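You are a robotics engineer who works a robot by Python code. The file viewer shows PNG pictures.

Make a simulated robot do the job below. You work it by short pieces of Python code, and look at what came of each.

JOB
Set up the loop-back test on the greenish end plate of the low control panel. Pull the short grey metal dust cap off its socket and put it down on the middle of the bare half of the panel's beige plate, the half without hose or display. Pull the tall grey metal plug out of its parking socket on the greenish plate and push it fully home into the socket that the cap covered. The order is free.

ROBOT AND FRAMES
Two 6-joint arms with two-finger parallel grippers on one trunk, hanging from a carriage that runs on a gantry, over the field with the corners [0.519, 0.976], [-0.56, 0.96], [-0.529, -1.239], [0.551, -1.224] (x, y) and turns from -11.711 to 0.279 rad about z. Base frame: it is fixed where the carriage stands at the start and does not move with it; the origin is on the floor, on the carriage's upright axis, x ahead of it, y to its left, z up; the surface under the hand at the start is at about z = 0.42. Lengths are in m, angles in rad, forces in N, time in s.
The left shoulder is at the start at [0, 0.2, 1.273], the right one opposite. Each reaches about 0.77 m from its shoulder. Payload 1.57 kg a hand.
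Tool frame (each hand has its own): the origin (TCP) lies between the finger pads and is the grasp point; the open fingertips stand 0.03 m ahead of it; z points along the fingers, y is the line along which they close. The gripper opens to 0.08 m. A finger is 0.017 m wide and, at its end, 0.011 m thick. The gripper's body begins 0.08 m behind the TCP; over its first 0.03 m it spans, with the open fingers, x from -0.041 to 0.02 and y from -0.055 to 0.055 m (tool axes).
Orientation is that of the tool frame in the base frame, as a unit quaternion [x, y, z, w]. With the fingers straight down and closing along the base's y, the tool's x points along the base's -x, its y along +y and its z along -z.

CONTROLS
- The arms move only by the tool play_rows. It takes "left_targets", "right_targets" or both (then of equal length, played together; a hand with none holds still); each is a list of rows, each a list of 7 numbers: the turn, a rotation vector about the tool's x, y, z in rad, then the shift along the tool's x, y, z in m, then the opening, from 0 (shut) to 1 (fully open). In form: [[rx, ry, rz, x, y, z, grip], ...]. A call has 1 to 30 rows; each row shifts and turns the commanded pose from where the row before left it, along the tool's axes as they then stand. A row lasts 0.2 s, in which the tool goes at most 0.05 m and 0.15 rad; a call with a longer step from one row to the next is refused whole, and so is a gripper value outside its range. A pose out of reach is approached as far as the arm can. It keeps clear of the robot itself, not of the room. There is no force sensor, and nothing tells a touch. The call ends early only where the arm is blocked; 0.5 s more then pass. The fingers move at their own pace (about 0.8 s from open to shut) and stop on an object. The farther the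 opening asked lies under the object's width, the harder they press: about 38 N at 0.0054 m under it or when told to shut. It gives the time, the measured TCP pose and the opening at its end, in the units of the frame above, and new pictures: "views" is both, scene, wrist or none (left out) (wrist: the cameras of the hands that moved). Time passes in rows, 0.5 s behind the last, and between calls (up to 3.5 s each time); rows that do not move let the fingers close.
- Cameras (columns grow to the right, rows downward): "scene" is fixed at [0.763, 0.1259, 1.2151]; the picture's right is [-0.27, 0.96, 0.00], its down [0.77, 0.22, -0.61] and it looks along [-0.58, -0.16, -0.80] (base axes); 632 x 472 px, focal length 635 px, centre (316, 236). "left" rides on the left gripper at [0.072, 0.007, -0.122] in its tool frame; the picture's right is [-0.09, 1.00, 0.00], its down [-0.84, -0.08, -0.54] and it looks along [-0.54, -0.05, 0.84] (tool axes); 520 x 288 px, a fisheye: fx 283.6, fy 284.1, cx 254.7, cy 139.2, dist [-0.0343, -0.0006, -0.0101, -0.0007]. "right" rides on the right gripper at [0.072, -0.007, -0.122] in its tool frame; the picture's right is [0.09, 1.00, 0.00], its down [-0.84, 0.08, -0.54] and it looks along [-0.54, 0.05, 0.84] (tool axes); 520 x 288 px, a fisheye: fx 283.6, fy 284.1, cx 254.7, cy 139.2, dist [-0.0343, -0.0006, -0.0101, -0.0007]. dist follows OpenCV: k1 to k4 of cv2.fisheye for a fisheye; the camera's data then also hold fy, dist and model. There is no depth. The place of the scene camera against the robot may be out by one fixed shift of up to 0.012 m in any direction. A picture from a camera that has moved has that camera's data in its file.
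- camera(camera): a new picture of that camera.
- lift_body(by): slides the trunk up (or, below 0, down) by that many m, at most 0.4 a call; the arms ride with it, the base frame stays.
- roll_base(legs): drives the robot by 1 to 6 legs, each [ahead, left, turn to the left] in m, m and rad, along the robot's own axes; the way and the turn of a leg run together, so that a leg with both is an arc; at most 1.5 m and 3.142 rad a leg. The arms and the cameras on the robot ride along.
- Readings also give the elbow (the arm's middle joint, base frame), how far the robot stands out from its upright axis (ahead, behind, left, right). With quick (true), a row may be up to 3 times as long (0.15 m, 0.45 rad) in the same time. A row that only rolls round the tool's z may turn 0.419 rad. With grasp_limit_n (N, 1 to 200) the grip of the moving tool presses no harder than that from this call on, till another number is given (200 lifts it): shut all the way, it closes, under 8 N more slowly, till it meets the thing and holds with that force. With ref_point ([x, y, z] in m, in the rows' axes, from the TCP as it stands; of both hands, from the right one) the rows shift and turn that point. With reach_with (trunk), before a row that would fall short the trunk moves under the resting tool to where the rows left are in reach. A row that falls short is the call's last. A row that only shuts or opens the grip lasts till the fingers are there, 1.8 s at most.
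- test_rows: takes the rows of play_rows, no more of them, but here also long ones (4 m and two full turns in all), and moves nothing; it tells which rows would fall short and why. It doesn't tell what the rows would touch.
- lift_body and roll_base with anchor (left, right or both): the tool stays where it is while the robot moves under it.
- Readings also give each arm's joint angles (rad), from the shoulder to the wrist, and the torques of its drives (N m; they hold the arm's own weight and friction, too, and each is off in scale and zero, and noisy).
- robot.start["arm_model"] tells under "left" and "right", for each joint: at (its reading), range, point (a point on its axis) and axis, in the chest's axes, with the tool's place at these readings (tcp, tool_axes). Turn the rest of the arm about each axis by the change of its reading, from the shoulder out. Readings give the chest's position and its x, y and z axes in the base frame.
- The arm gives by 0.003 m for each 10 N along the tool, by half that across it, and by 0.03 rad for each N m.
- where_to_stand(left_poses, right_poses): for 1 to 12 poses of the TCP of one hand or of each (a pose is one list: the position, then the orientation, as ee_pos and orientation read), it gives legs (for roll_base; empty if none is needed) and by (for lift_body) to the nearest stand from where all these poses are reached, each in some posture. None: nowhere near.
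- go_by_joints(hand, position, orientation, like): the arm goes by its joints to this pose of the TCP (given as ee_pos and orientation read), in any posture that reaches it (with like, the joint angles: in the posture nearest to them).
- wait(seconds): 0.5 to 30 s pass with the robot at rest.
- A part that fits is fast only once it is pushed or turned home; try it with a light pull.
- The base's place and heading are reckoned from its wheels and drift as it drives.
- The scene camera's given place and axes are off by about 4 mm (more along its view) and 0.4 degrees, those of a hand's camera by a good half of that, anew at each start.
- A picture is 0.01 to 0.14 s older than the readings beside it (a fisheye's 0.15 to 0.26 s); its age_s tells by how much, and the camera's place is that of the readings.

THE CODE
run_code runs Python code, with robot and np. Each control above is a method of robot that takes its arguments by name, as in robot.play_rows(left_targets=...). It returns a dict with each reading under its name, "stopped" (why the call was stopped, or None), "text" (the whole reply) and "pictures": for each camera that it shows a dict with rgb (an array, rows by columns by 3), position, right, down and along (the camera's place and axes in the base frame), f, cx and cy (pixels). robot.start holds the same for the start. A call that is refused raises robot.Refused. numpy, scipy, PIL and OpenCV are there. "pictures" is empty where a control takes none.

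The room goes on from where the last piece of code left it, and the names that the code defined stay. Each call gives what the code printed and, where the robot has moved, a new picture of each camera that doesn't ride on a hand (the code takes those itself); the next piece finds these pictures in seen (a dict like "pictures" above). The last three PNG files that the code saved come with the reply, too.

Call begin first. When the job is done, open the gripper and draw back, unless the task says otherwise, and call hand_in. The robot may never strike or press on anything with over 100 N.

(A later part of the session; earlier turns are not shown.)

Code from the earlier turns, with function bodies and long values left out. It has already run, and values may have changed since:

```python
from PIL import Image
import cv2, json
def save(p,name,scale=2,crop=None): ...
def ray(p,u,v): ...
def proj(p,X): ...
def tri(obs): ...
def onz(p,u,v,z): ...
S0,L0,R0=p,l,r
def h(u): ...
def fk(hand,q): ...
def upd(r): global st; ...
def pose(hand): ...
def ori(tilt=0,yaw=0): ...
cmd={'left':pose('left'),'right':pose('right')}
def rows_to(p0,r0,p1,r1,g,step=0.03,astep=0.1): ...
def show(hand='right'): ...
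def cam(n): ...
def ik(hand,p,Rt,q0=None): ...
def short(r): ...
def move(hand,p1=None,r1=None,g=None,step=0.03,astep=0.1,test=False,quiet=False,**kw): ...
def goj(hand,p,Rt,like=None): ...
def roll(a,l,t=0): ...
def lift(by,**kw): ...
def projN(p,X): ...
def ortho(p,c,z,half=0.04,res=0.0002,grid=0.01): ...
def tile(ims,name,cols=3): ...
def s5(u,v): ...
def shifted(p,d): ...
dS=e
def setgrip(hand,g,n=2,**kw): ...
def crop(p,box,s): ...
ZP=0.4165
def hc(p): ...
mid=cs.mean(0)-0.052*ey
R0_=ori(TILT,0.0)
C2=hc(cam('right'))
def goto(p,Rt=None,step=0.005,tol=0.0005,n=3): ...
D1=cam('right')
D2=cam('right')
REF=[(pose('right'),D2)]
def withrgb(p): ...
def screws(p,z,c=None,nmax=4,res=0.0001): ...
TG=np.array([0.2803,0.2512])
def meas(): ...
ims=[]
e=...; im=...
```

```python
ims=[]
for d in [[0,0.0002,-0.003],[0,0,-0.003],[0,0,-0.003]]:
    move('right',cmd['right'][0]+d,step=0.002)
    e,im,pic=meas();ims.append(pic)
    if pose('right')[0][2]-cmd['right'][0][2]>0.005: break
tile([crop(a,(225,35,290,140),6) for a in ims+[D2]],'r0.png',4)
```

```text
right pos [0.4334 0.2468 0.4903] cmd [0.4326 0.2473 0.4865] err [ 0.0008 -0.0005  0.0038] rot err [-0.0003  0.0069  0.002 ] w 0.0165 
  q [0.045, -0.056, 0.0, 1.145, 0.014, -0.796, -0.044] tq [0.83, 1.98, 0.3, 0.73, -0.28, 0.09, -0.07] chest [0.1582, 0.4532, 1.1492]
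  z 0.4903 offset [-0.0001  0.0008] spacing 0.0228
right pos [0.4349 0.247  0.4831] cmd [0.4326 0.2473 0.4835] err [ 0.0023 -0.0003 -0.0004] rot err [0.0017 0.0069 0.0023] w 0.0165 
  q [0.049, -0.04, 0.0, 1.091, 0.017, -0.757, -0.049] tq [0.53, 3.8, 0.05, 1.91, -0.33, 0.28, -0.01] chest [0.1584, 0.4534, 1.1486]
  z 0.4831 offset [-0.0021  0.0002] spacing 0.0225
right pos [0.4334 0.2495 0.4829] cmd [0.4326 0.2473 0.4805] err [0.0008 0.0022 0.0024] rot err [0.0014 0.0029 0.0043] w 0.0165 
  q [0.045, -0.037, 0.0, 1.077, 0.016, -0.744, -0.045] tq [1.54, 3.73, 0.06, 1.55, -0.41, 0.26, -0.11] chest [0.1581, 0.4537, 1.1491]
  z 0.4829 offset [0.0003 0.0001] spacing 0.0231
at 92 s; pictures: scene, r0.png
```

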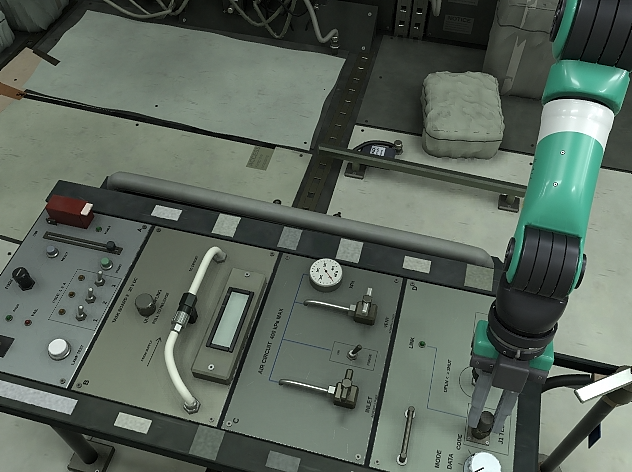

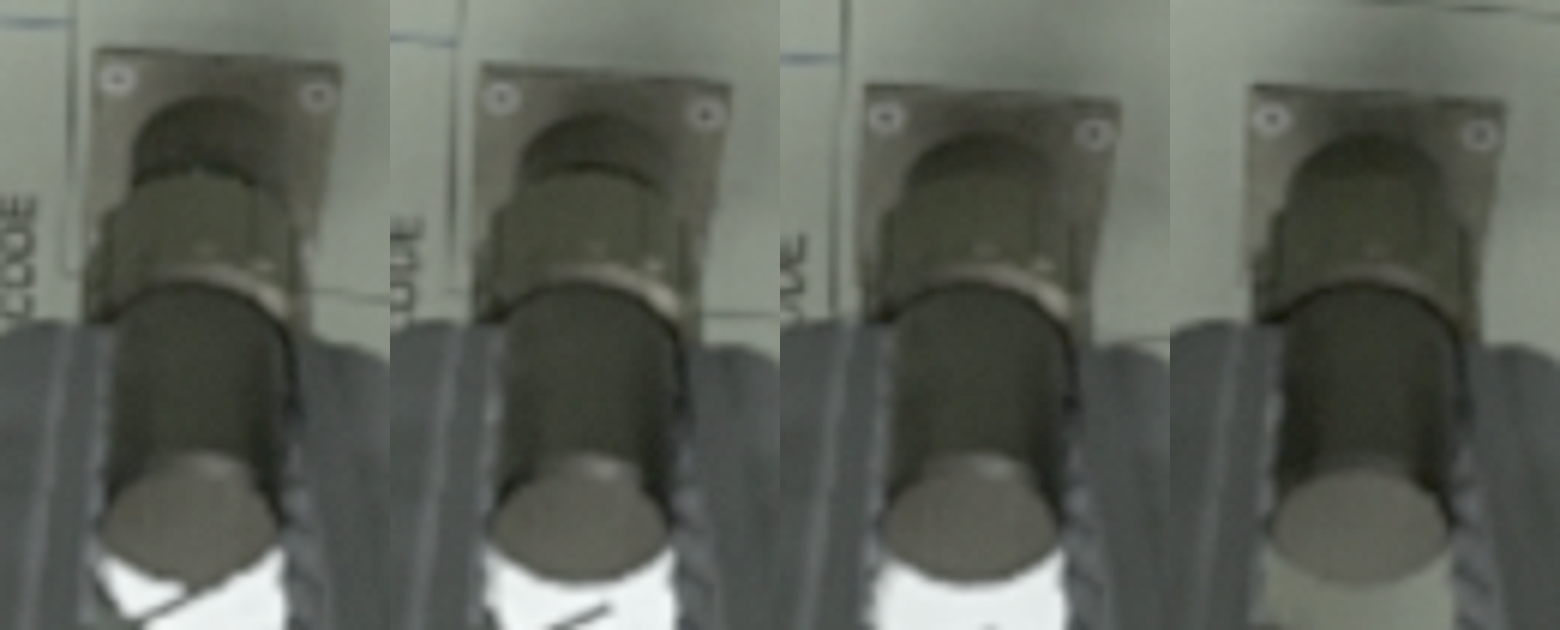

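```python
ims=[]
for d in [[0.0003,0.0012,-0.003],[0,0,-0.003],[0,0,-0.002]]:
    move('right',cmd['right'][0]+d,step=0.002)
    e,im,pic=meas();ims.append(pic)
tile([crop(a,(225,35,290,140),6) for a in ims+[D2]],'r0.png',4)
save(cam('scene'),'s.png',5,(400,280,600,472))
```

```text
right pos [0.4333 0.2496 0.4828] cmd [0.4329 0.2485 0.4775] err [0.0004 0.0011 0.0053] rot err [-0.0003  0.0029  0.002 ] w 0.0165 
  q [0.04, -0.037, 0.0, 1.075, 0.014, -0.742, -0.038] tq [0.03, 2.06, 0.3, 0.34, -0.37, 0.12, 0.03] chest [0.1581, 0.4531, 1.1492]
  z 0.4828 offset [ 0.0006 -0.0003] spacing 0.023
right pos [0.4332 0.2474 0.4802] cmd [0.4329 0.2485 0.4745] err [ 0.0003 -0.0011  0.0057] rot err [0.     0.0009 0.    ] w 0.0166 
  q [0.038, -0.033, 0.0, 1.065, 0.012, -0.731, -0.035] tq [0.29, 1.82, 0.44, -0.75, -0.29, 0.08, 0.02] chest [0.1581, 0.453, 1.1491]
  z 0.4802 offset [-0.0007 -0.0003] spacing 0.0228
right pos [0.4344 0.2477 0.4801] cmd [0.4329 0.2485 0.4725] err [ 0.0015 -0.0008  0.0076] rot err [0.     0.0009 0.    ] w 0.0166 
  q [0.038, -0.03, 0.0, 1.056, 0.012, -0.728, -0.035] tq [0.62, 1.6, 0.37, -0.79, -0.32, 0.06, -0.01] chest [0.1581, 0.453, 1.1491]
  z 0.4801 offset [-0.0007 -0.0003] spacing 0.0229
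at 94 s; pictures: scene, r0.png, s.png
```

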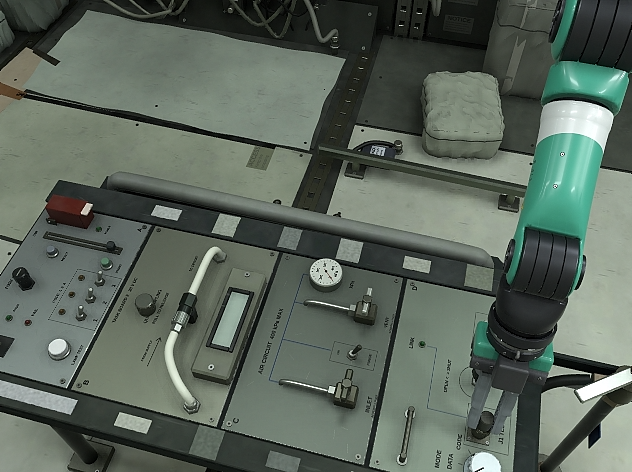

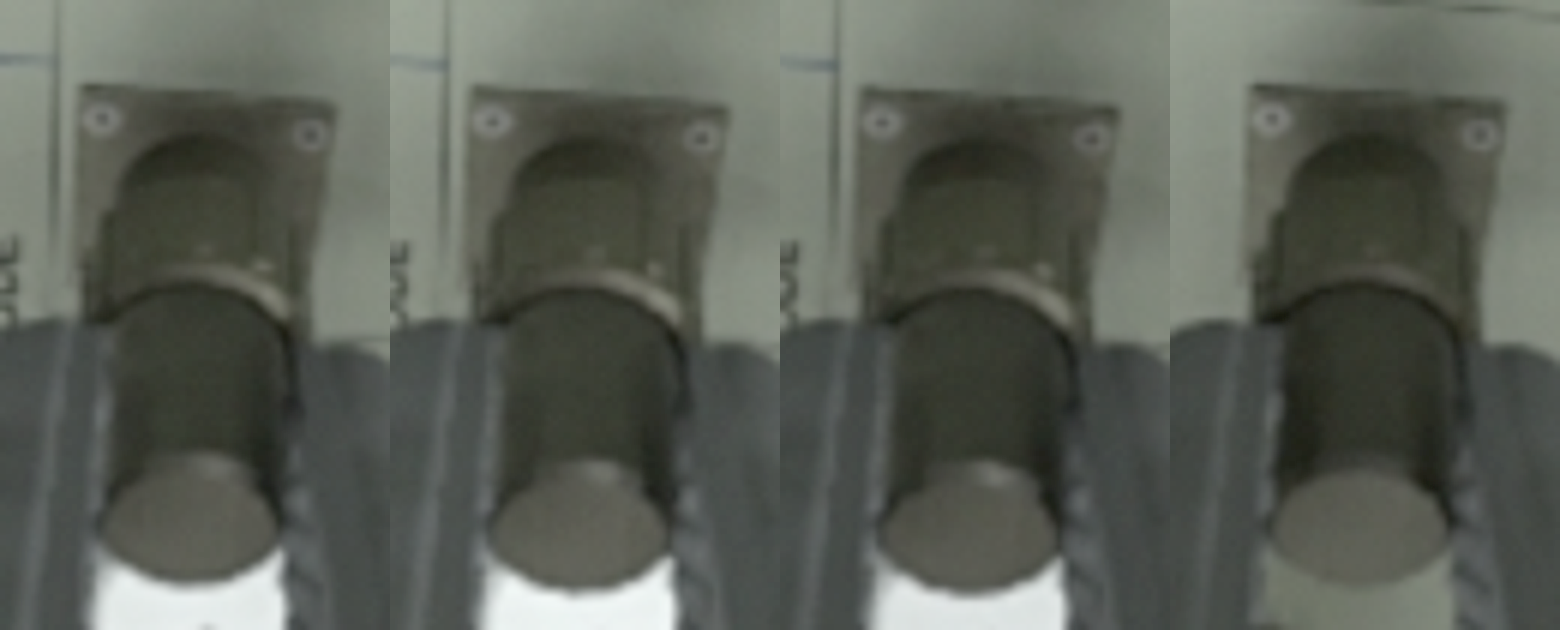

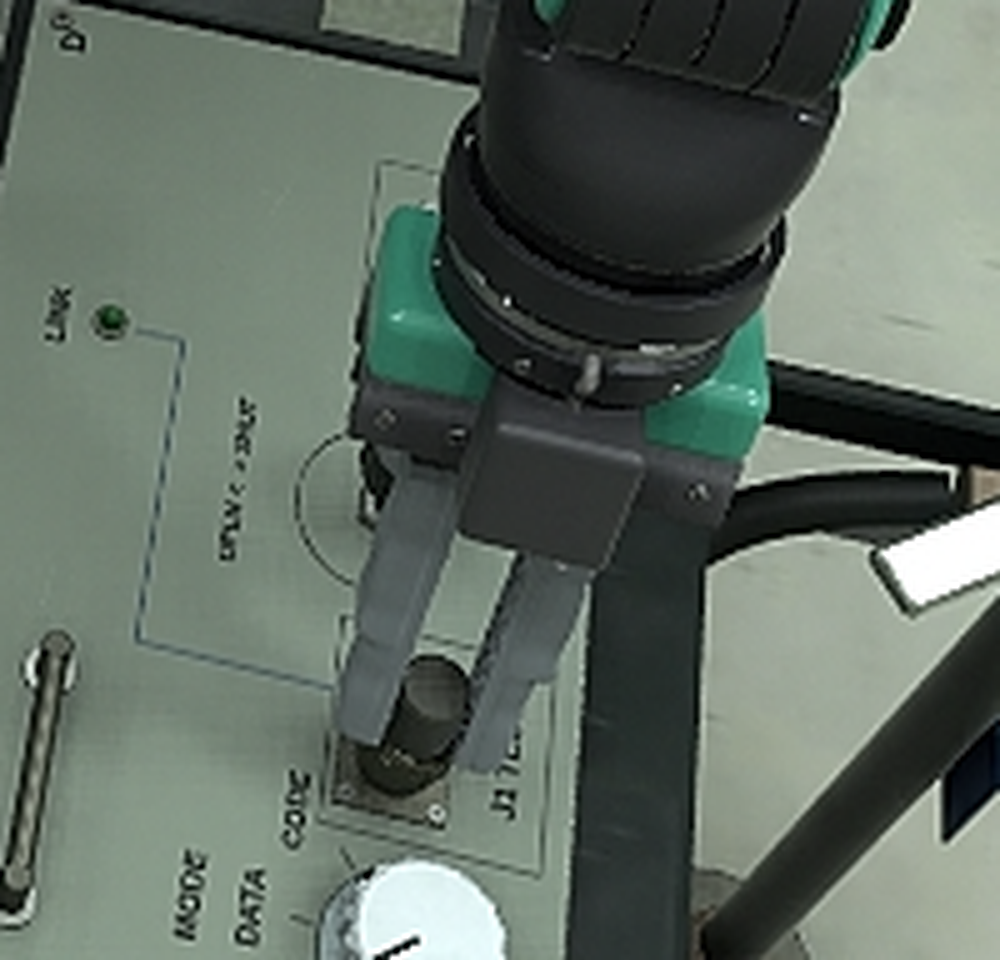

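```python
ims=[]
for d in [[0,0,-0.003],[0,0,-0.003],[0,0,-0.003]]:
    move('right',cmd['right'][0]+d,step=0.002)
    e,im,pic=meas();ims.append(pic)
tile([crop(a,(225,35,290,140),6) for a in ims+[D2]],'r0.png',4)
save(cam('scene'),'s.png',5,(400,280,600,472))
```

```text
right pos [0.4348 0.2479 0.4795] cmd [0.4329 0.2485 0.4695] err [ 0.0019 -0.0006  0.01  ] rot err [0.     0.0009 0.    ] w 0.0166 
  q [0.038, -0.026, 0.0, 1.047, 0.012, -0.721, -0.037] tq [0.68, 0.75, 0.3, -1.86, -0.37, -0.09, -0.05] chest [0.158, 0.4529, 1.1492]
  z 0.4795 offset [-0.0007 -0.0002] spacing 0.023
STOPPED stopped in row 2 (right hand): the arm was blocked; the commanded pose is now the measured one
t: 95.9
left_ee_pos: [0.399, 0.6866, 0.726]
left_orientation: [-0.055, 0.829, 0.03, 0.555]
left_width: 0.0798
left_joint angles: [0.23, -0.747, 0.0, 2.065, 0.67, -0.178, -0.696]
left_joint torques: [0.23, -2.76, 0.02, 4.58, 0.09, 0.76, 0.03]
left_elbow: [-0.0203, 0.6093, 0.9051]
right_ee_pos: [0.4348, 0.2479, 0.4793]
right_orientation: [-0.001, 0.989, 0.0, 0.149]
right_width: 0.0166
right_joint angles: [0.04, -0.028, 0.0, 1.054, 0.012, -0.728, -0.038]
right_joint torques: [-0.41, 4.6, 0.22, 2.13, -0.09, 0.54, 0.02]
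right_elbow: [0.1853, 0.2536, 0.8448]
right joints allow a turn about the tool's z of: [2.967, -2.967]
trunk travel left (down, up): [-0.469, 0.167]
robot x, y, heading: [0.1588, 0.4512, 0.011]
stands out: [0.291, 0.243, 0.286, 0.265]
chest position: [0.1577, 0.4531, 1.1495]
chest axes: [[0.9999, 0.0118, -0.0003], [-0.0118, 0.9999, 0.0], [0.0003, 0.0, 1.0]]
stopped in row 2 (right hand): the arm was blocked; the commanded pose is now the measured one
Traceback (most recent call last):
  File "code41", line 4, in <module>
    move('right',cmd['right'][0]+d,step=0.002)
    ~~~~^^^^^^^^^^^^^^^^^^^^^^^^^^^^^^^^^^^^^^
  File "code8", line 15, in move
    print(r['text']); cmd[hand]=pose(hand); raise RuntimeError('short')
                                            ^^^^^^^^^^^^^^^^^^^^^^^^^^^
RuntimeError: short
at 96 s; pictures: scene
```

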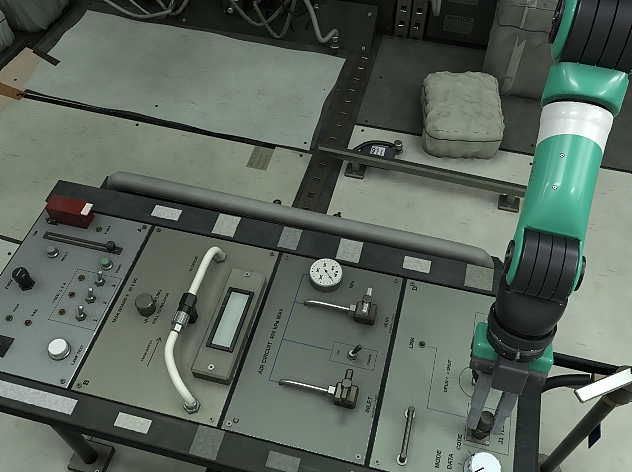

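```python
G0=cam('right')
setgrip('right',0.36)
move('right',cmd['right'][0]+[-0.001,0,0.003])
G1=cam('right')
setgrip('right',0.55)
move('right',[0.43,0.249,0.5237],R0_,step=0.008)
G2=cam('right')
tile([crop(a,(225,35,290,140),6) for a in [G0,D2,G1,D1]],'r0.png',4)
tile([crop(a,(220,10,290,100),8) for a in [G2,C2]],'r1.png',2)
```

```text
right pos [0.435  0.2486 0.48  ] cmd [0.4348 0.2479 0.4793] err [0.0002 0.0007 0.0007] rot err [-0.0017 -0.     -0.0023] w 0.0286 
  q [0.035, -0.026, 0.0, 1.051, 0.01, -0.726, -0.031] tq [-0.71, 3.0, 0.31, 2.27, -0.08, 0.16, 0.03] chest [0.1566, 0.4525, 1.1495]
right pos [0.4354 0.2489 0.4825] cmd [0.4338 0.2479 0.4823] err [0.0016 0.001  0.0002] rot err [-0.002  -0.     -0.0003] w 0.0286 
  q [0.035, -0.038, 0.0, 1.08, 0.01, -0.744, -0.033] tq [-0.05, 2.97, 0.36, 2.32, -0.03, 0.15, 0.0] chest [0.1566, 0.4525, 1.1495]
right pos [0.4354 0.2489 0.4826] cmd [0.4338 0.2479 0.4823] err [0.0016 0.001  0.0003] rot err [-0.002  -0.     -0.0003] w 0.0445 
  q [0.035, -0.038, 0.0, 1.08, 0.01, -0.745, -0.033] tq [-0.2, 3.67, 0.47, 2.15, -0.03, 0.21, 0.0] chest [0.1566, 0.4525, 1.1495]
right pos [0.4297 0.2505 0.5238] cmd [0.43   0.249  0.5237] err [-0.0003  0.0015  0.0001] rot err [-0.0023  0.0009  0.0017] w 0.0445 
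  q [0.03, -0.141, 0.0, 1.391, 0.005, -0.951, -0.023] tq [-0.13, 2.29, 0.27, 2.51, 0.01, 0.12, 0.05] chest [0.1566, 0.4525, 1.1495]
at 101 s; pictures: scene, r0.png, r1.png
```

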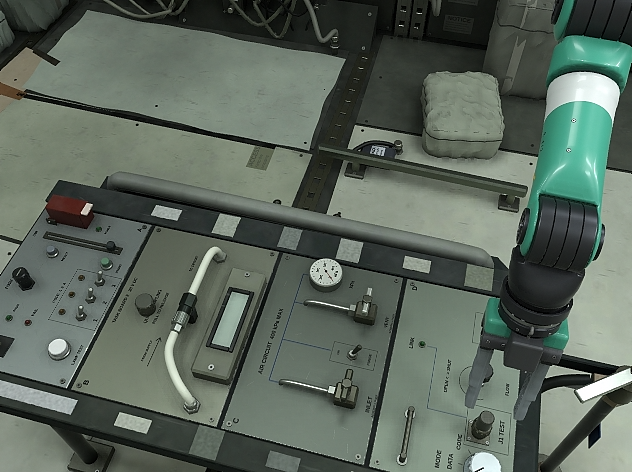

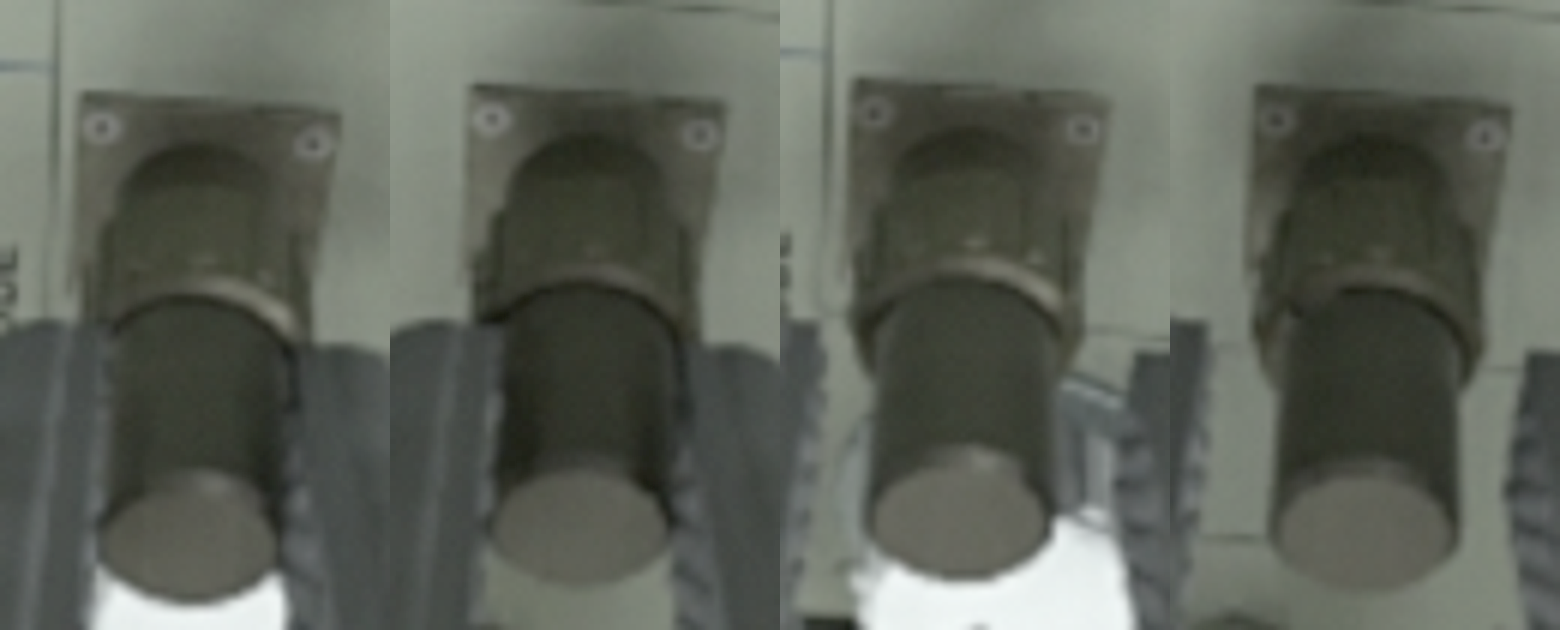

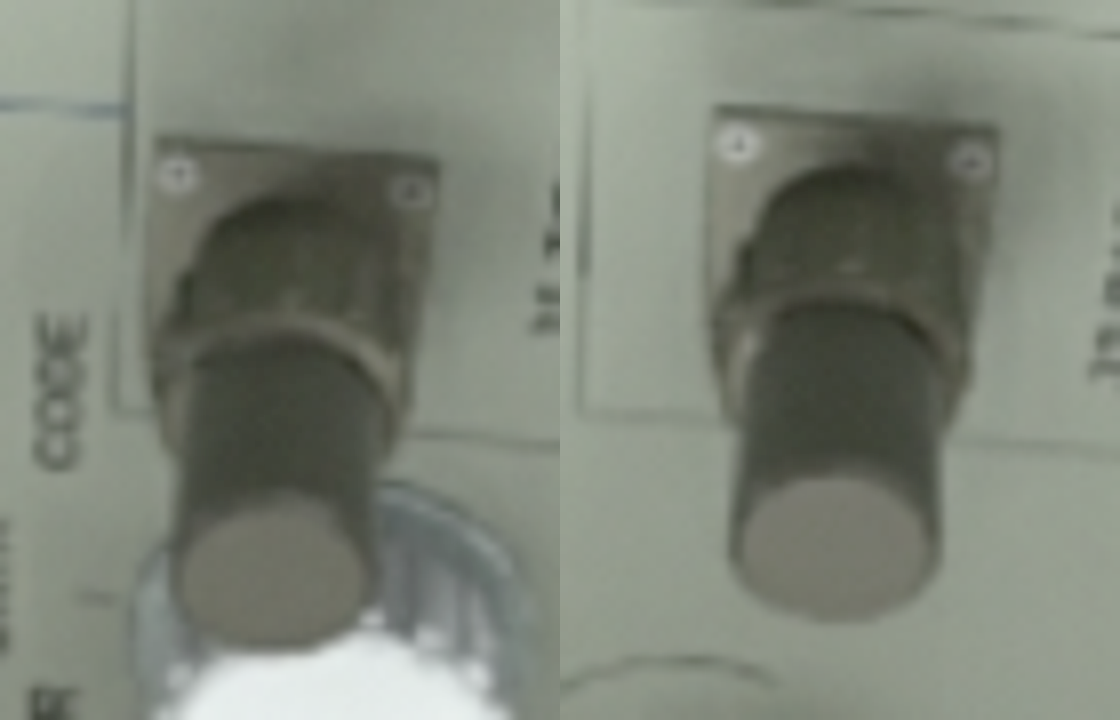

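```python
lift(0.03)
move('right',[0.39,0.20,0.54],R0_,g=1.0)
move('right',[0.36,0.19,0.53],ori(0.8,0.3),test=True)
H0=cam('right');save(H0,'r0.png',2)
save(cam('scene'),'s.png',5,(400,280,600,472))
```

```text
right pos [0.4291 0.2501 0.5529] cmd [0.4291 0.2501 0.5529] err [0. 0. 0.] rot err [0. 0. 0.] w 0.0445 
  q [0.03, -0.141, 0.0, 1.389, 0.007, -0.951, -0.023] tq [-0.22, 2.4, -0.11, 2.59, -0.05, 0.16, 0.04] chest [0.1577, 0.4532, 1.1783]
right pos [0.3905 0.1998 0.5418] cmd [0.39 0.2  0.54] err [ 0.0005 -0.0002  0.0018] rot err [ 0.0043  0.0009 -0.0014] w 0.0799 
  q [0.33, -0.215, 0.0, 1.396, 0.122, -0.901, -0.377] tq [-0.04, 1.47, 0.31, 2.28, 0.0, 0.19, 0.04] chest [0.1577, 0.4532, 1.1783]
every row is in reach
at 103 s; pictures: scene, r0.png, s.png
```

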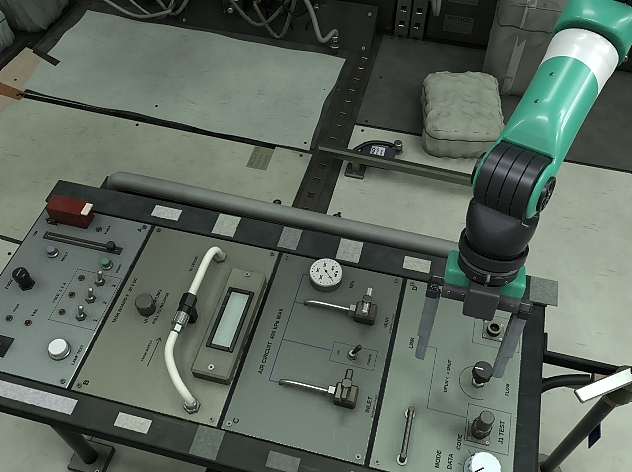

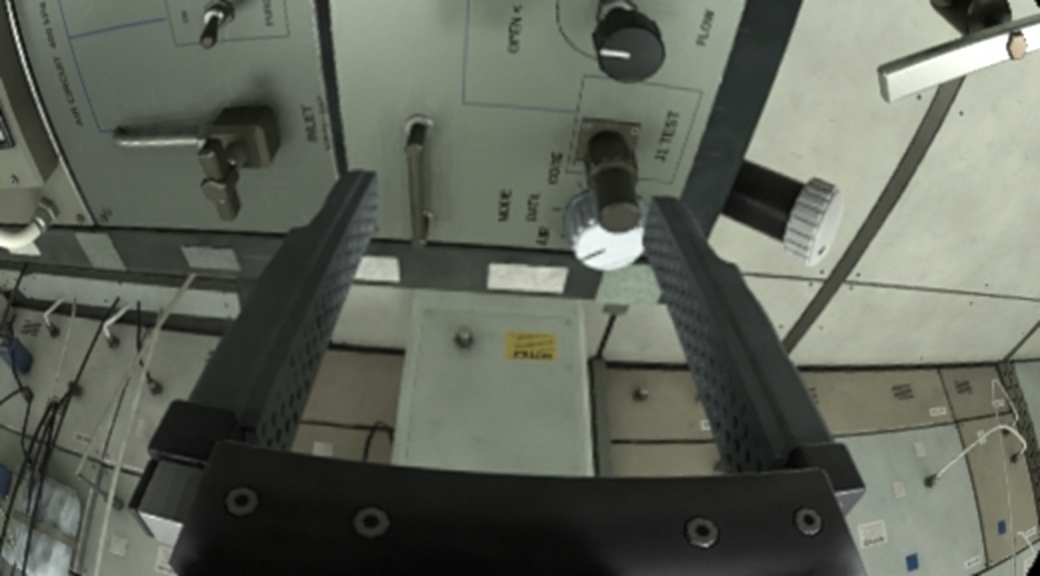

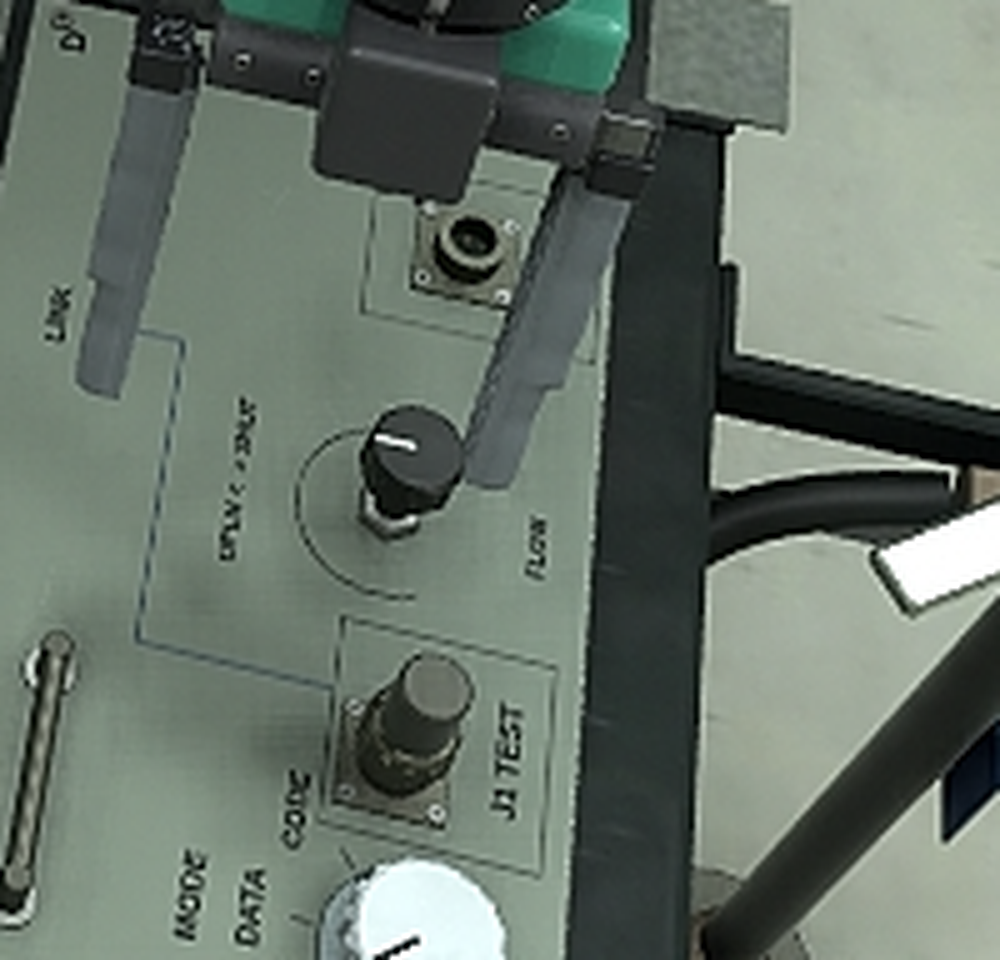

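```python
move('right',[0.40,0.20,0.535],ori(0.7,0.55))
H1=cam('right');save(H1,'r0.png',2)
u,v=proj(H1,[0.44,0.25,0.44]);print(u,v)
tile([crop(H1,(int(u)-35,int(v)-40,int(u)+35,int(v)+45),10)],'r1.png',1)
```

```text
right pos [0.4004 0.2002 0.5338] cmd [0.4   0.2   0.535] err [ 0.0004  0.0002 -0.0012] rot err [-0.0041  0.0167 -0.0263] w 0.0799 
  q [0.827, -0.105, 0.0, 1.045, 0.846, -0.962, -1.848] tq [0.32, 2.74, 0.2, 1.8, 0.31, -0.26, -0.01] chest [0.1578, 0.4531, 1.1783]
283.1147157831238 49.99801446111739
at 105 s; pictures: scene, r0.png, r1.png
```

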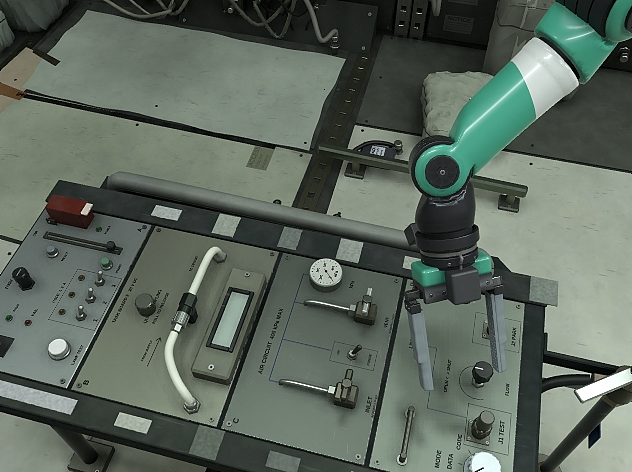

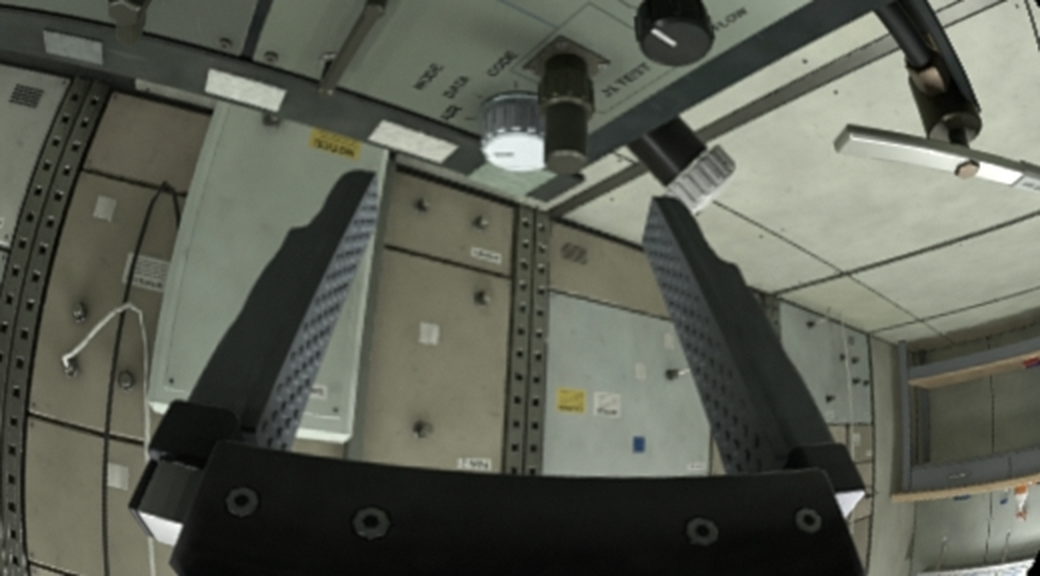

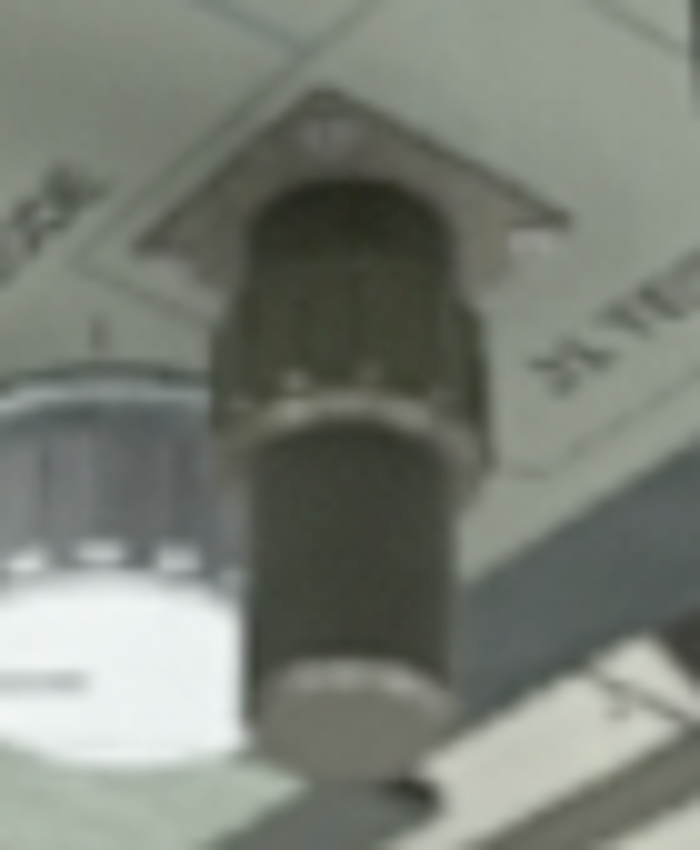

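```python
lift(0.10)
try: move('right',[0.36,0.22,0.645],ori(0.5,0.1))
except RuntimeError: pass
r=roll(-0.16,-0.1)
upd(robot.wait(seconds=2))
SF=cam('scene');save(SF,'s.png',2)
a=np.asarray(S0['rgb']).astype(float);b=np.asarray(SF['rgb']).astype(float)
d=np.abs(cv2.GaussianBlur(a,(0,0),1)-cv2.GaussianBlur(b,(0,0),1)).mean(2)
Image.fromarray(np.clip(d*5,0,255).astype(np.uint8)).resize((1264,944)).save('d.png')
tile([ortho(shifted(SF,dS),mid[:2],ZP+0.022,half=0.16,res=0.0005,grid=0.05)],'o.png',1)
```

```text
right pos [0.4003 0.2003 0.6335] cmd [0.4003 0.2003 0.6335] err [0. 0. 0.] rot err [0. 0. 0.] w 0.0799 
  q [0.824, -0.105, 0.0, 1.047, 0.846, -0.962, -1.845] tq [-0.78, 2.17, 0.4, 1.97, 0.23, -0.27, 0.07] chest [0.1579, 0.4531, 1.2779]
right pos [0.3607 0.2194 0.6474] cmd [0.36  0.22  0.645] err [ 0.0007 -0.0006  0.0024] rot err [-0.002   0.0002 -0.0035] w 0.0799 
  q [0.447, -0.4, 0.0, 1.468, 0.4, -0.667, -0.799] tq [-0.07, 0.29, 0.23, 2.13, 0.11, 0.29, 0.01] chest [0.1579, 0.453, 1.2779]
[-0.003, 0.3571, 0.009]
right pos [0.1979 0.1204 0.6471] cmd [0.1979 0.1204 0.6471] err [0. 0. 0.] rot err [0. 0. 0.] w 0.0799 
  q [0.45, -0.398, 0.0, 1.464, 0.403, -0.667, -0.806] tq [-0.51, 0.11, 0.12, 2.41, 0.08, 0.25, 0.03] chest [-0.0049, 0.3539, 1.2783]
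at 112 s; pictures: scene, s.png, d.png, o.png
```

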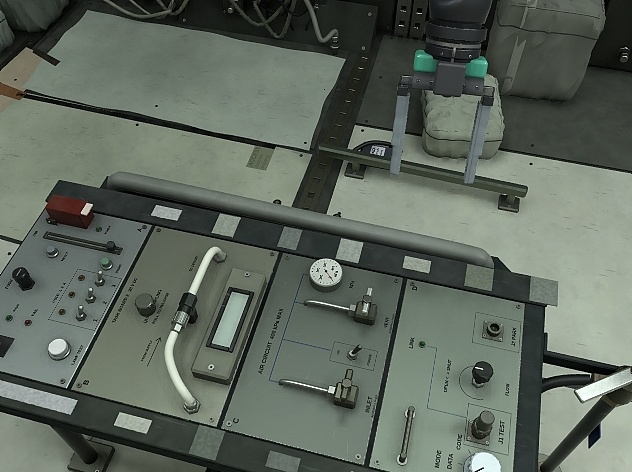

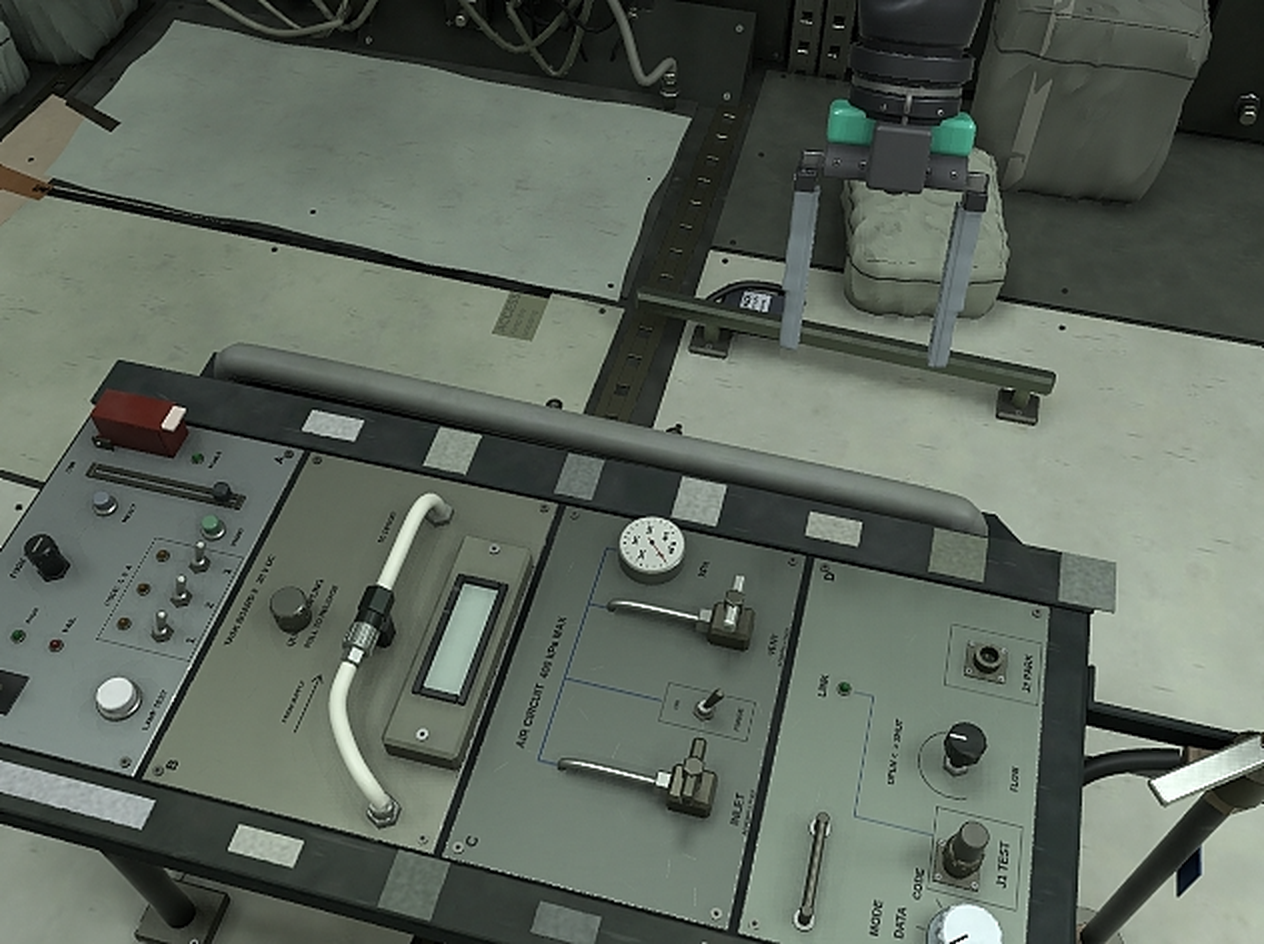

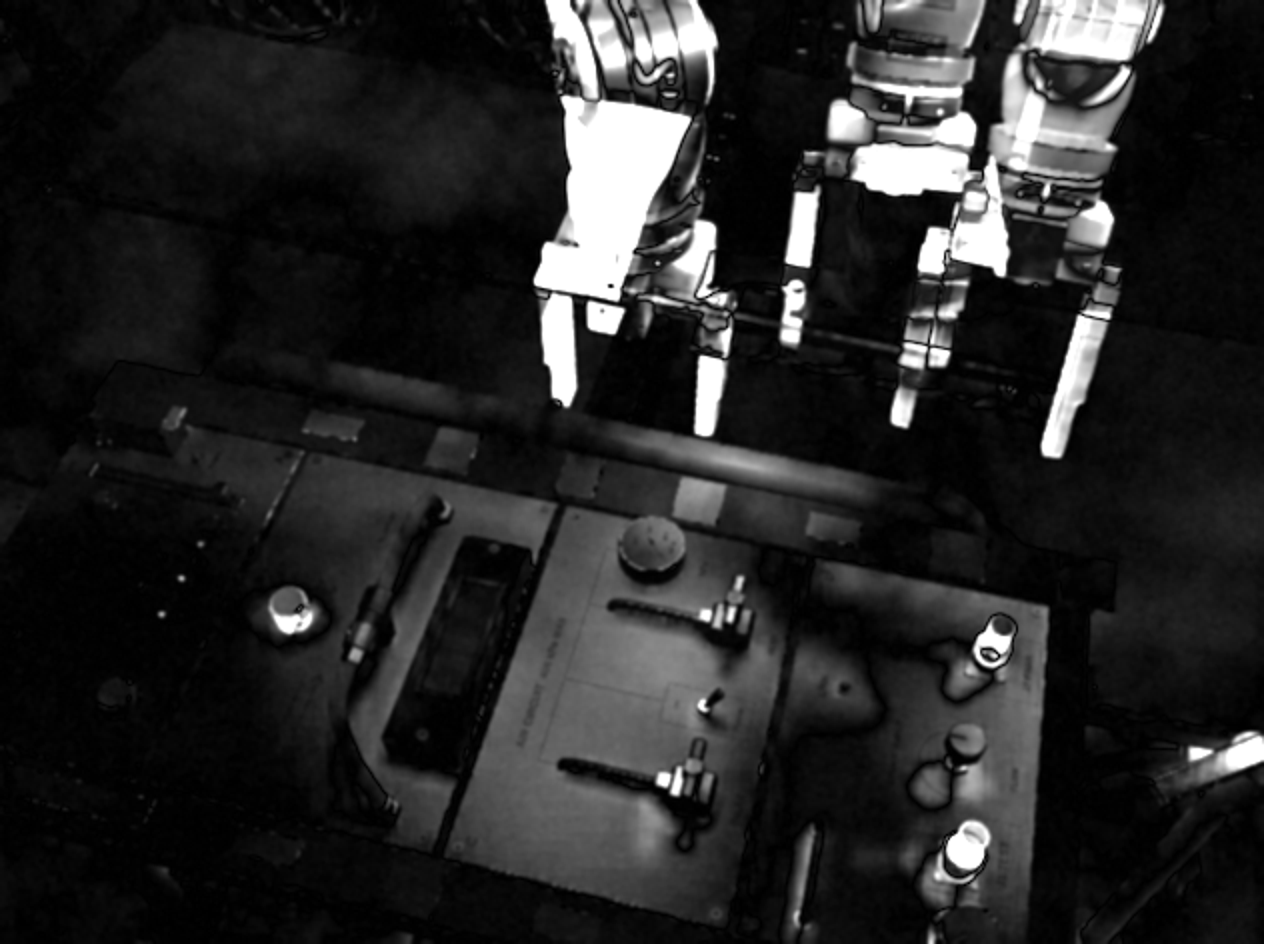

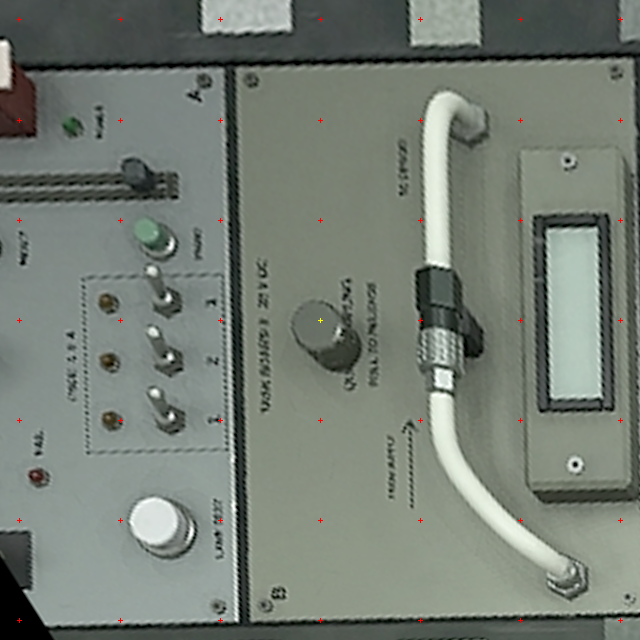

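Request:
hand_in()

```text
Handed in.
```

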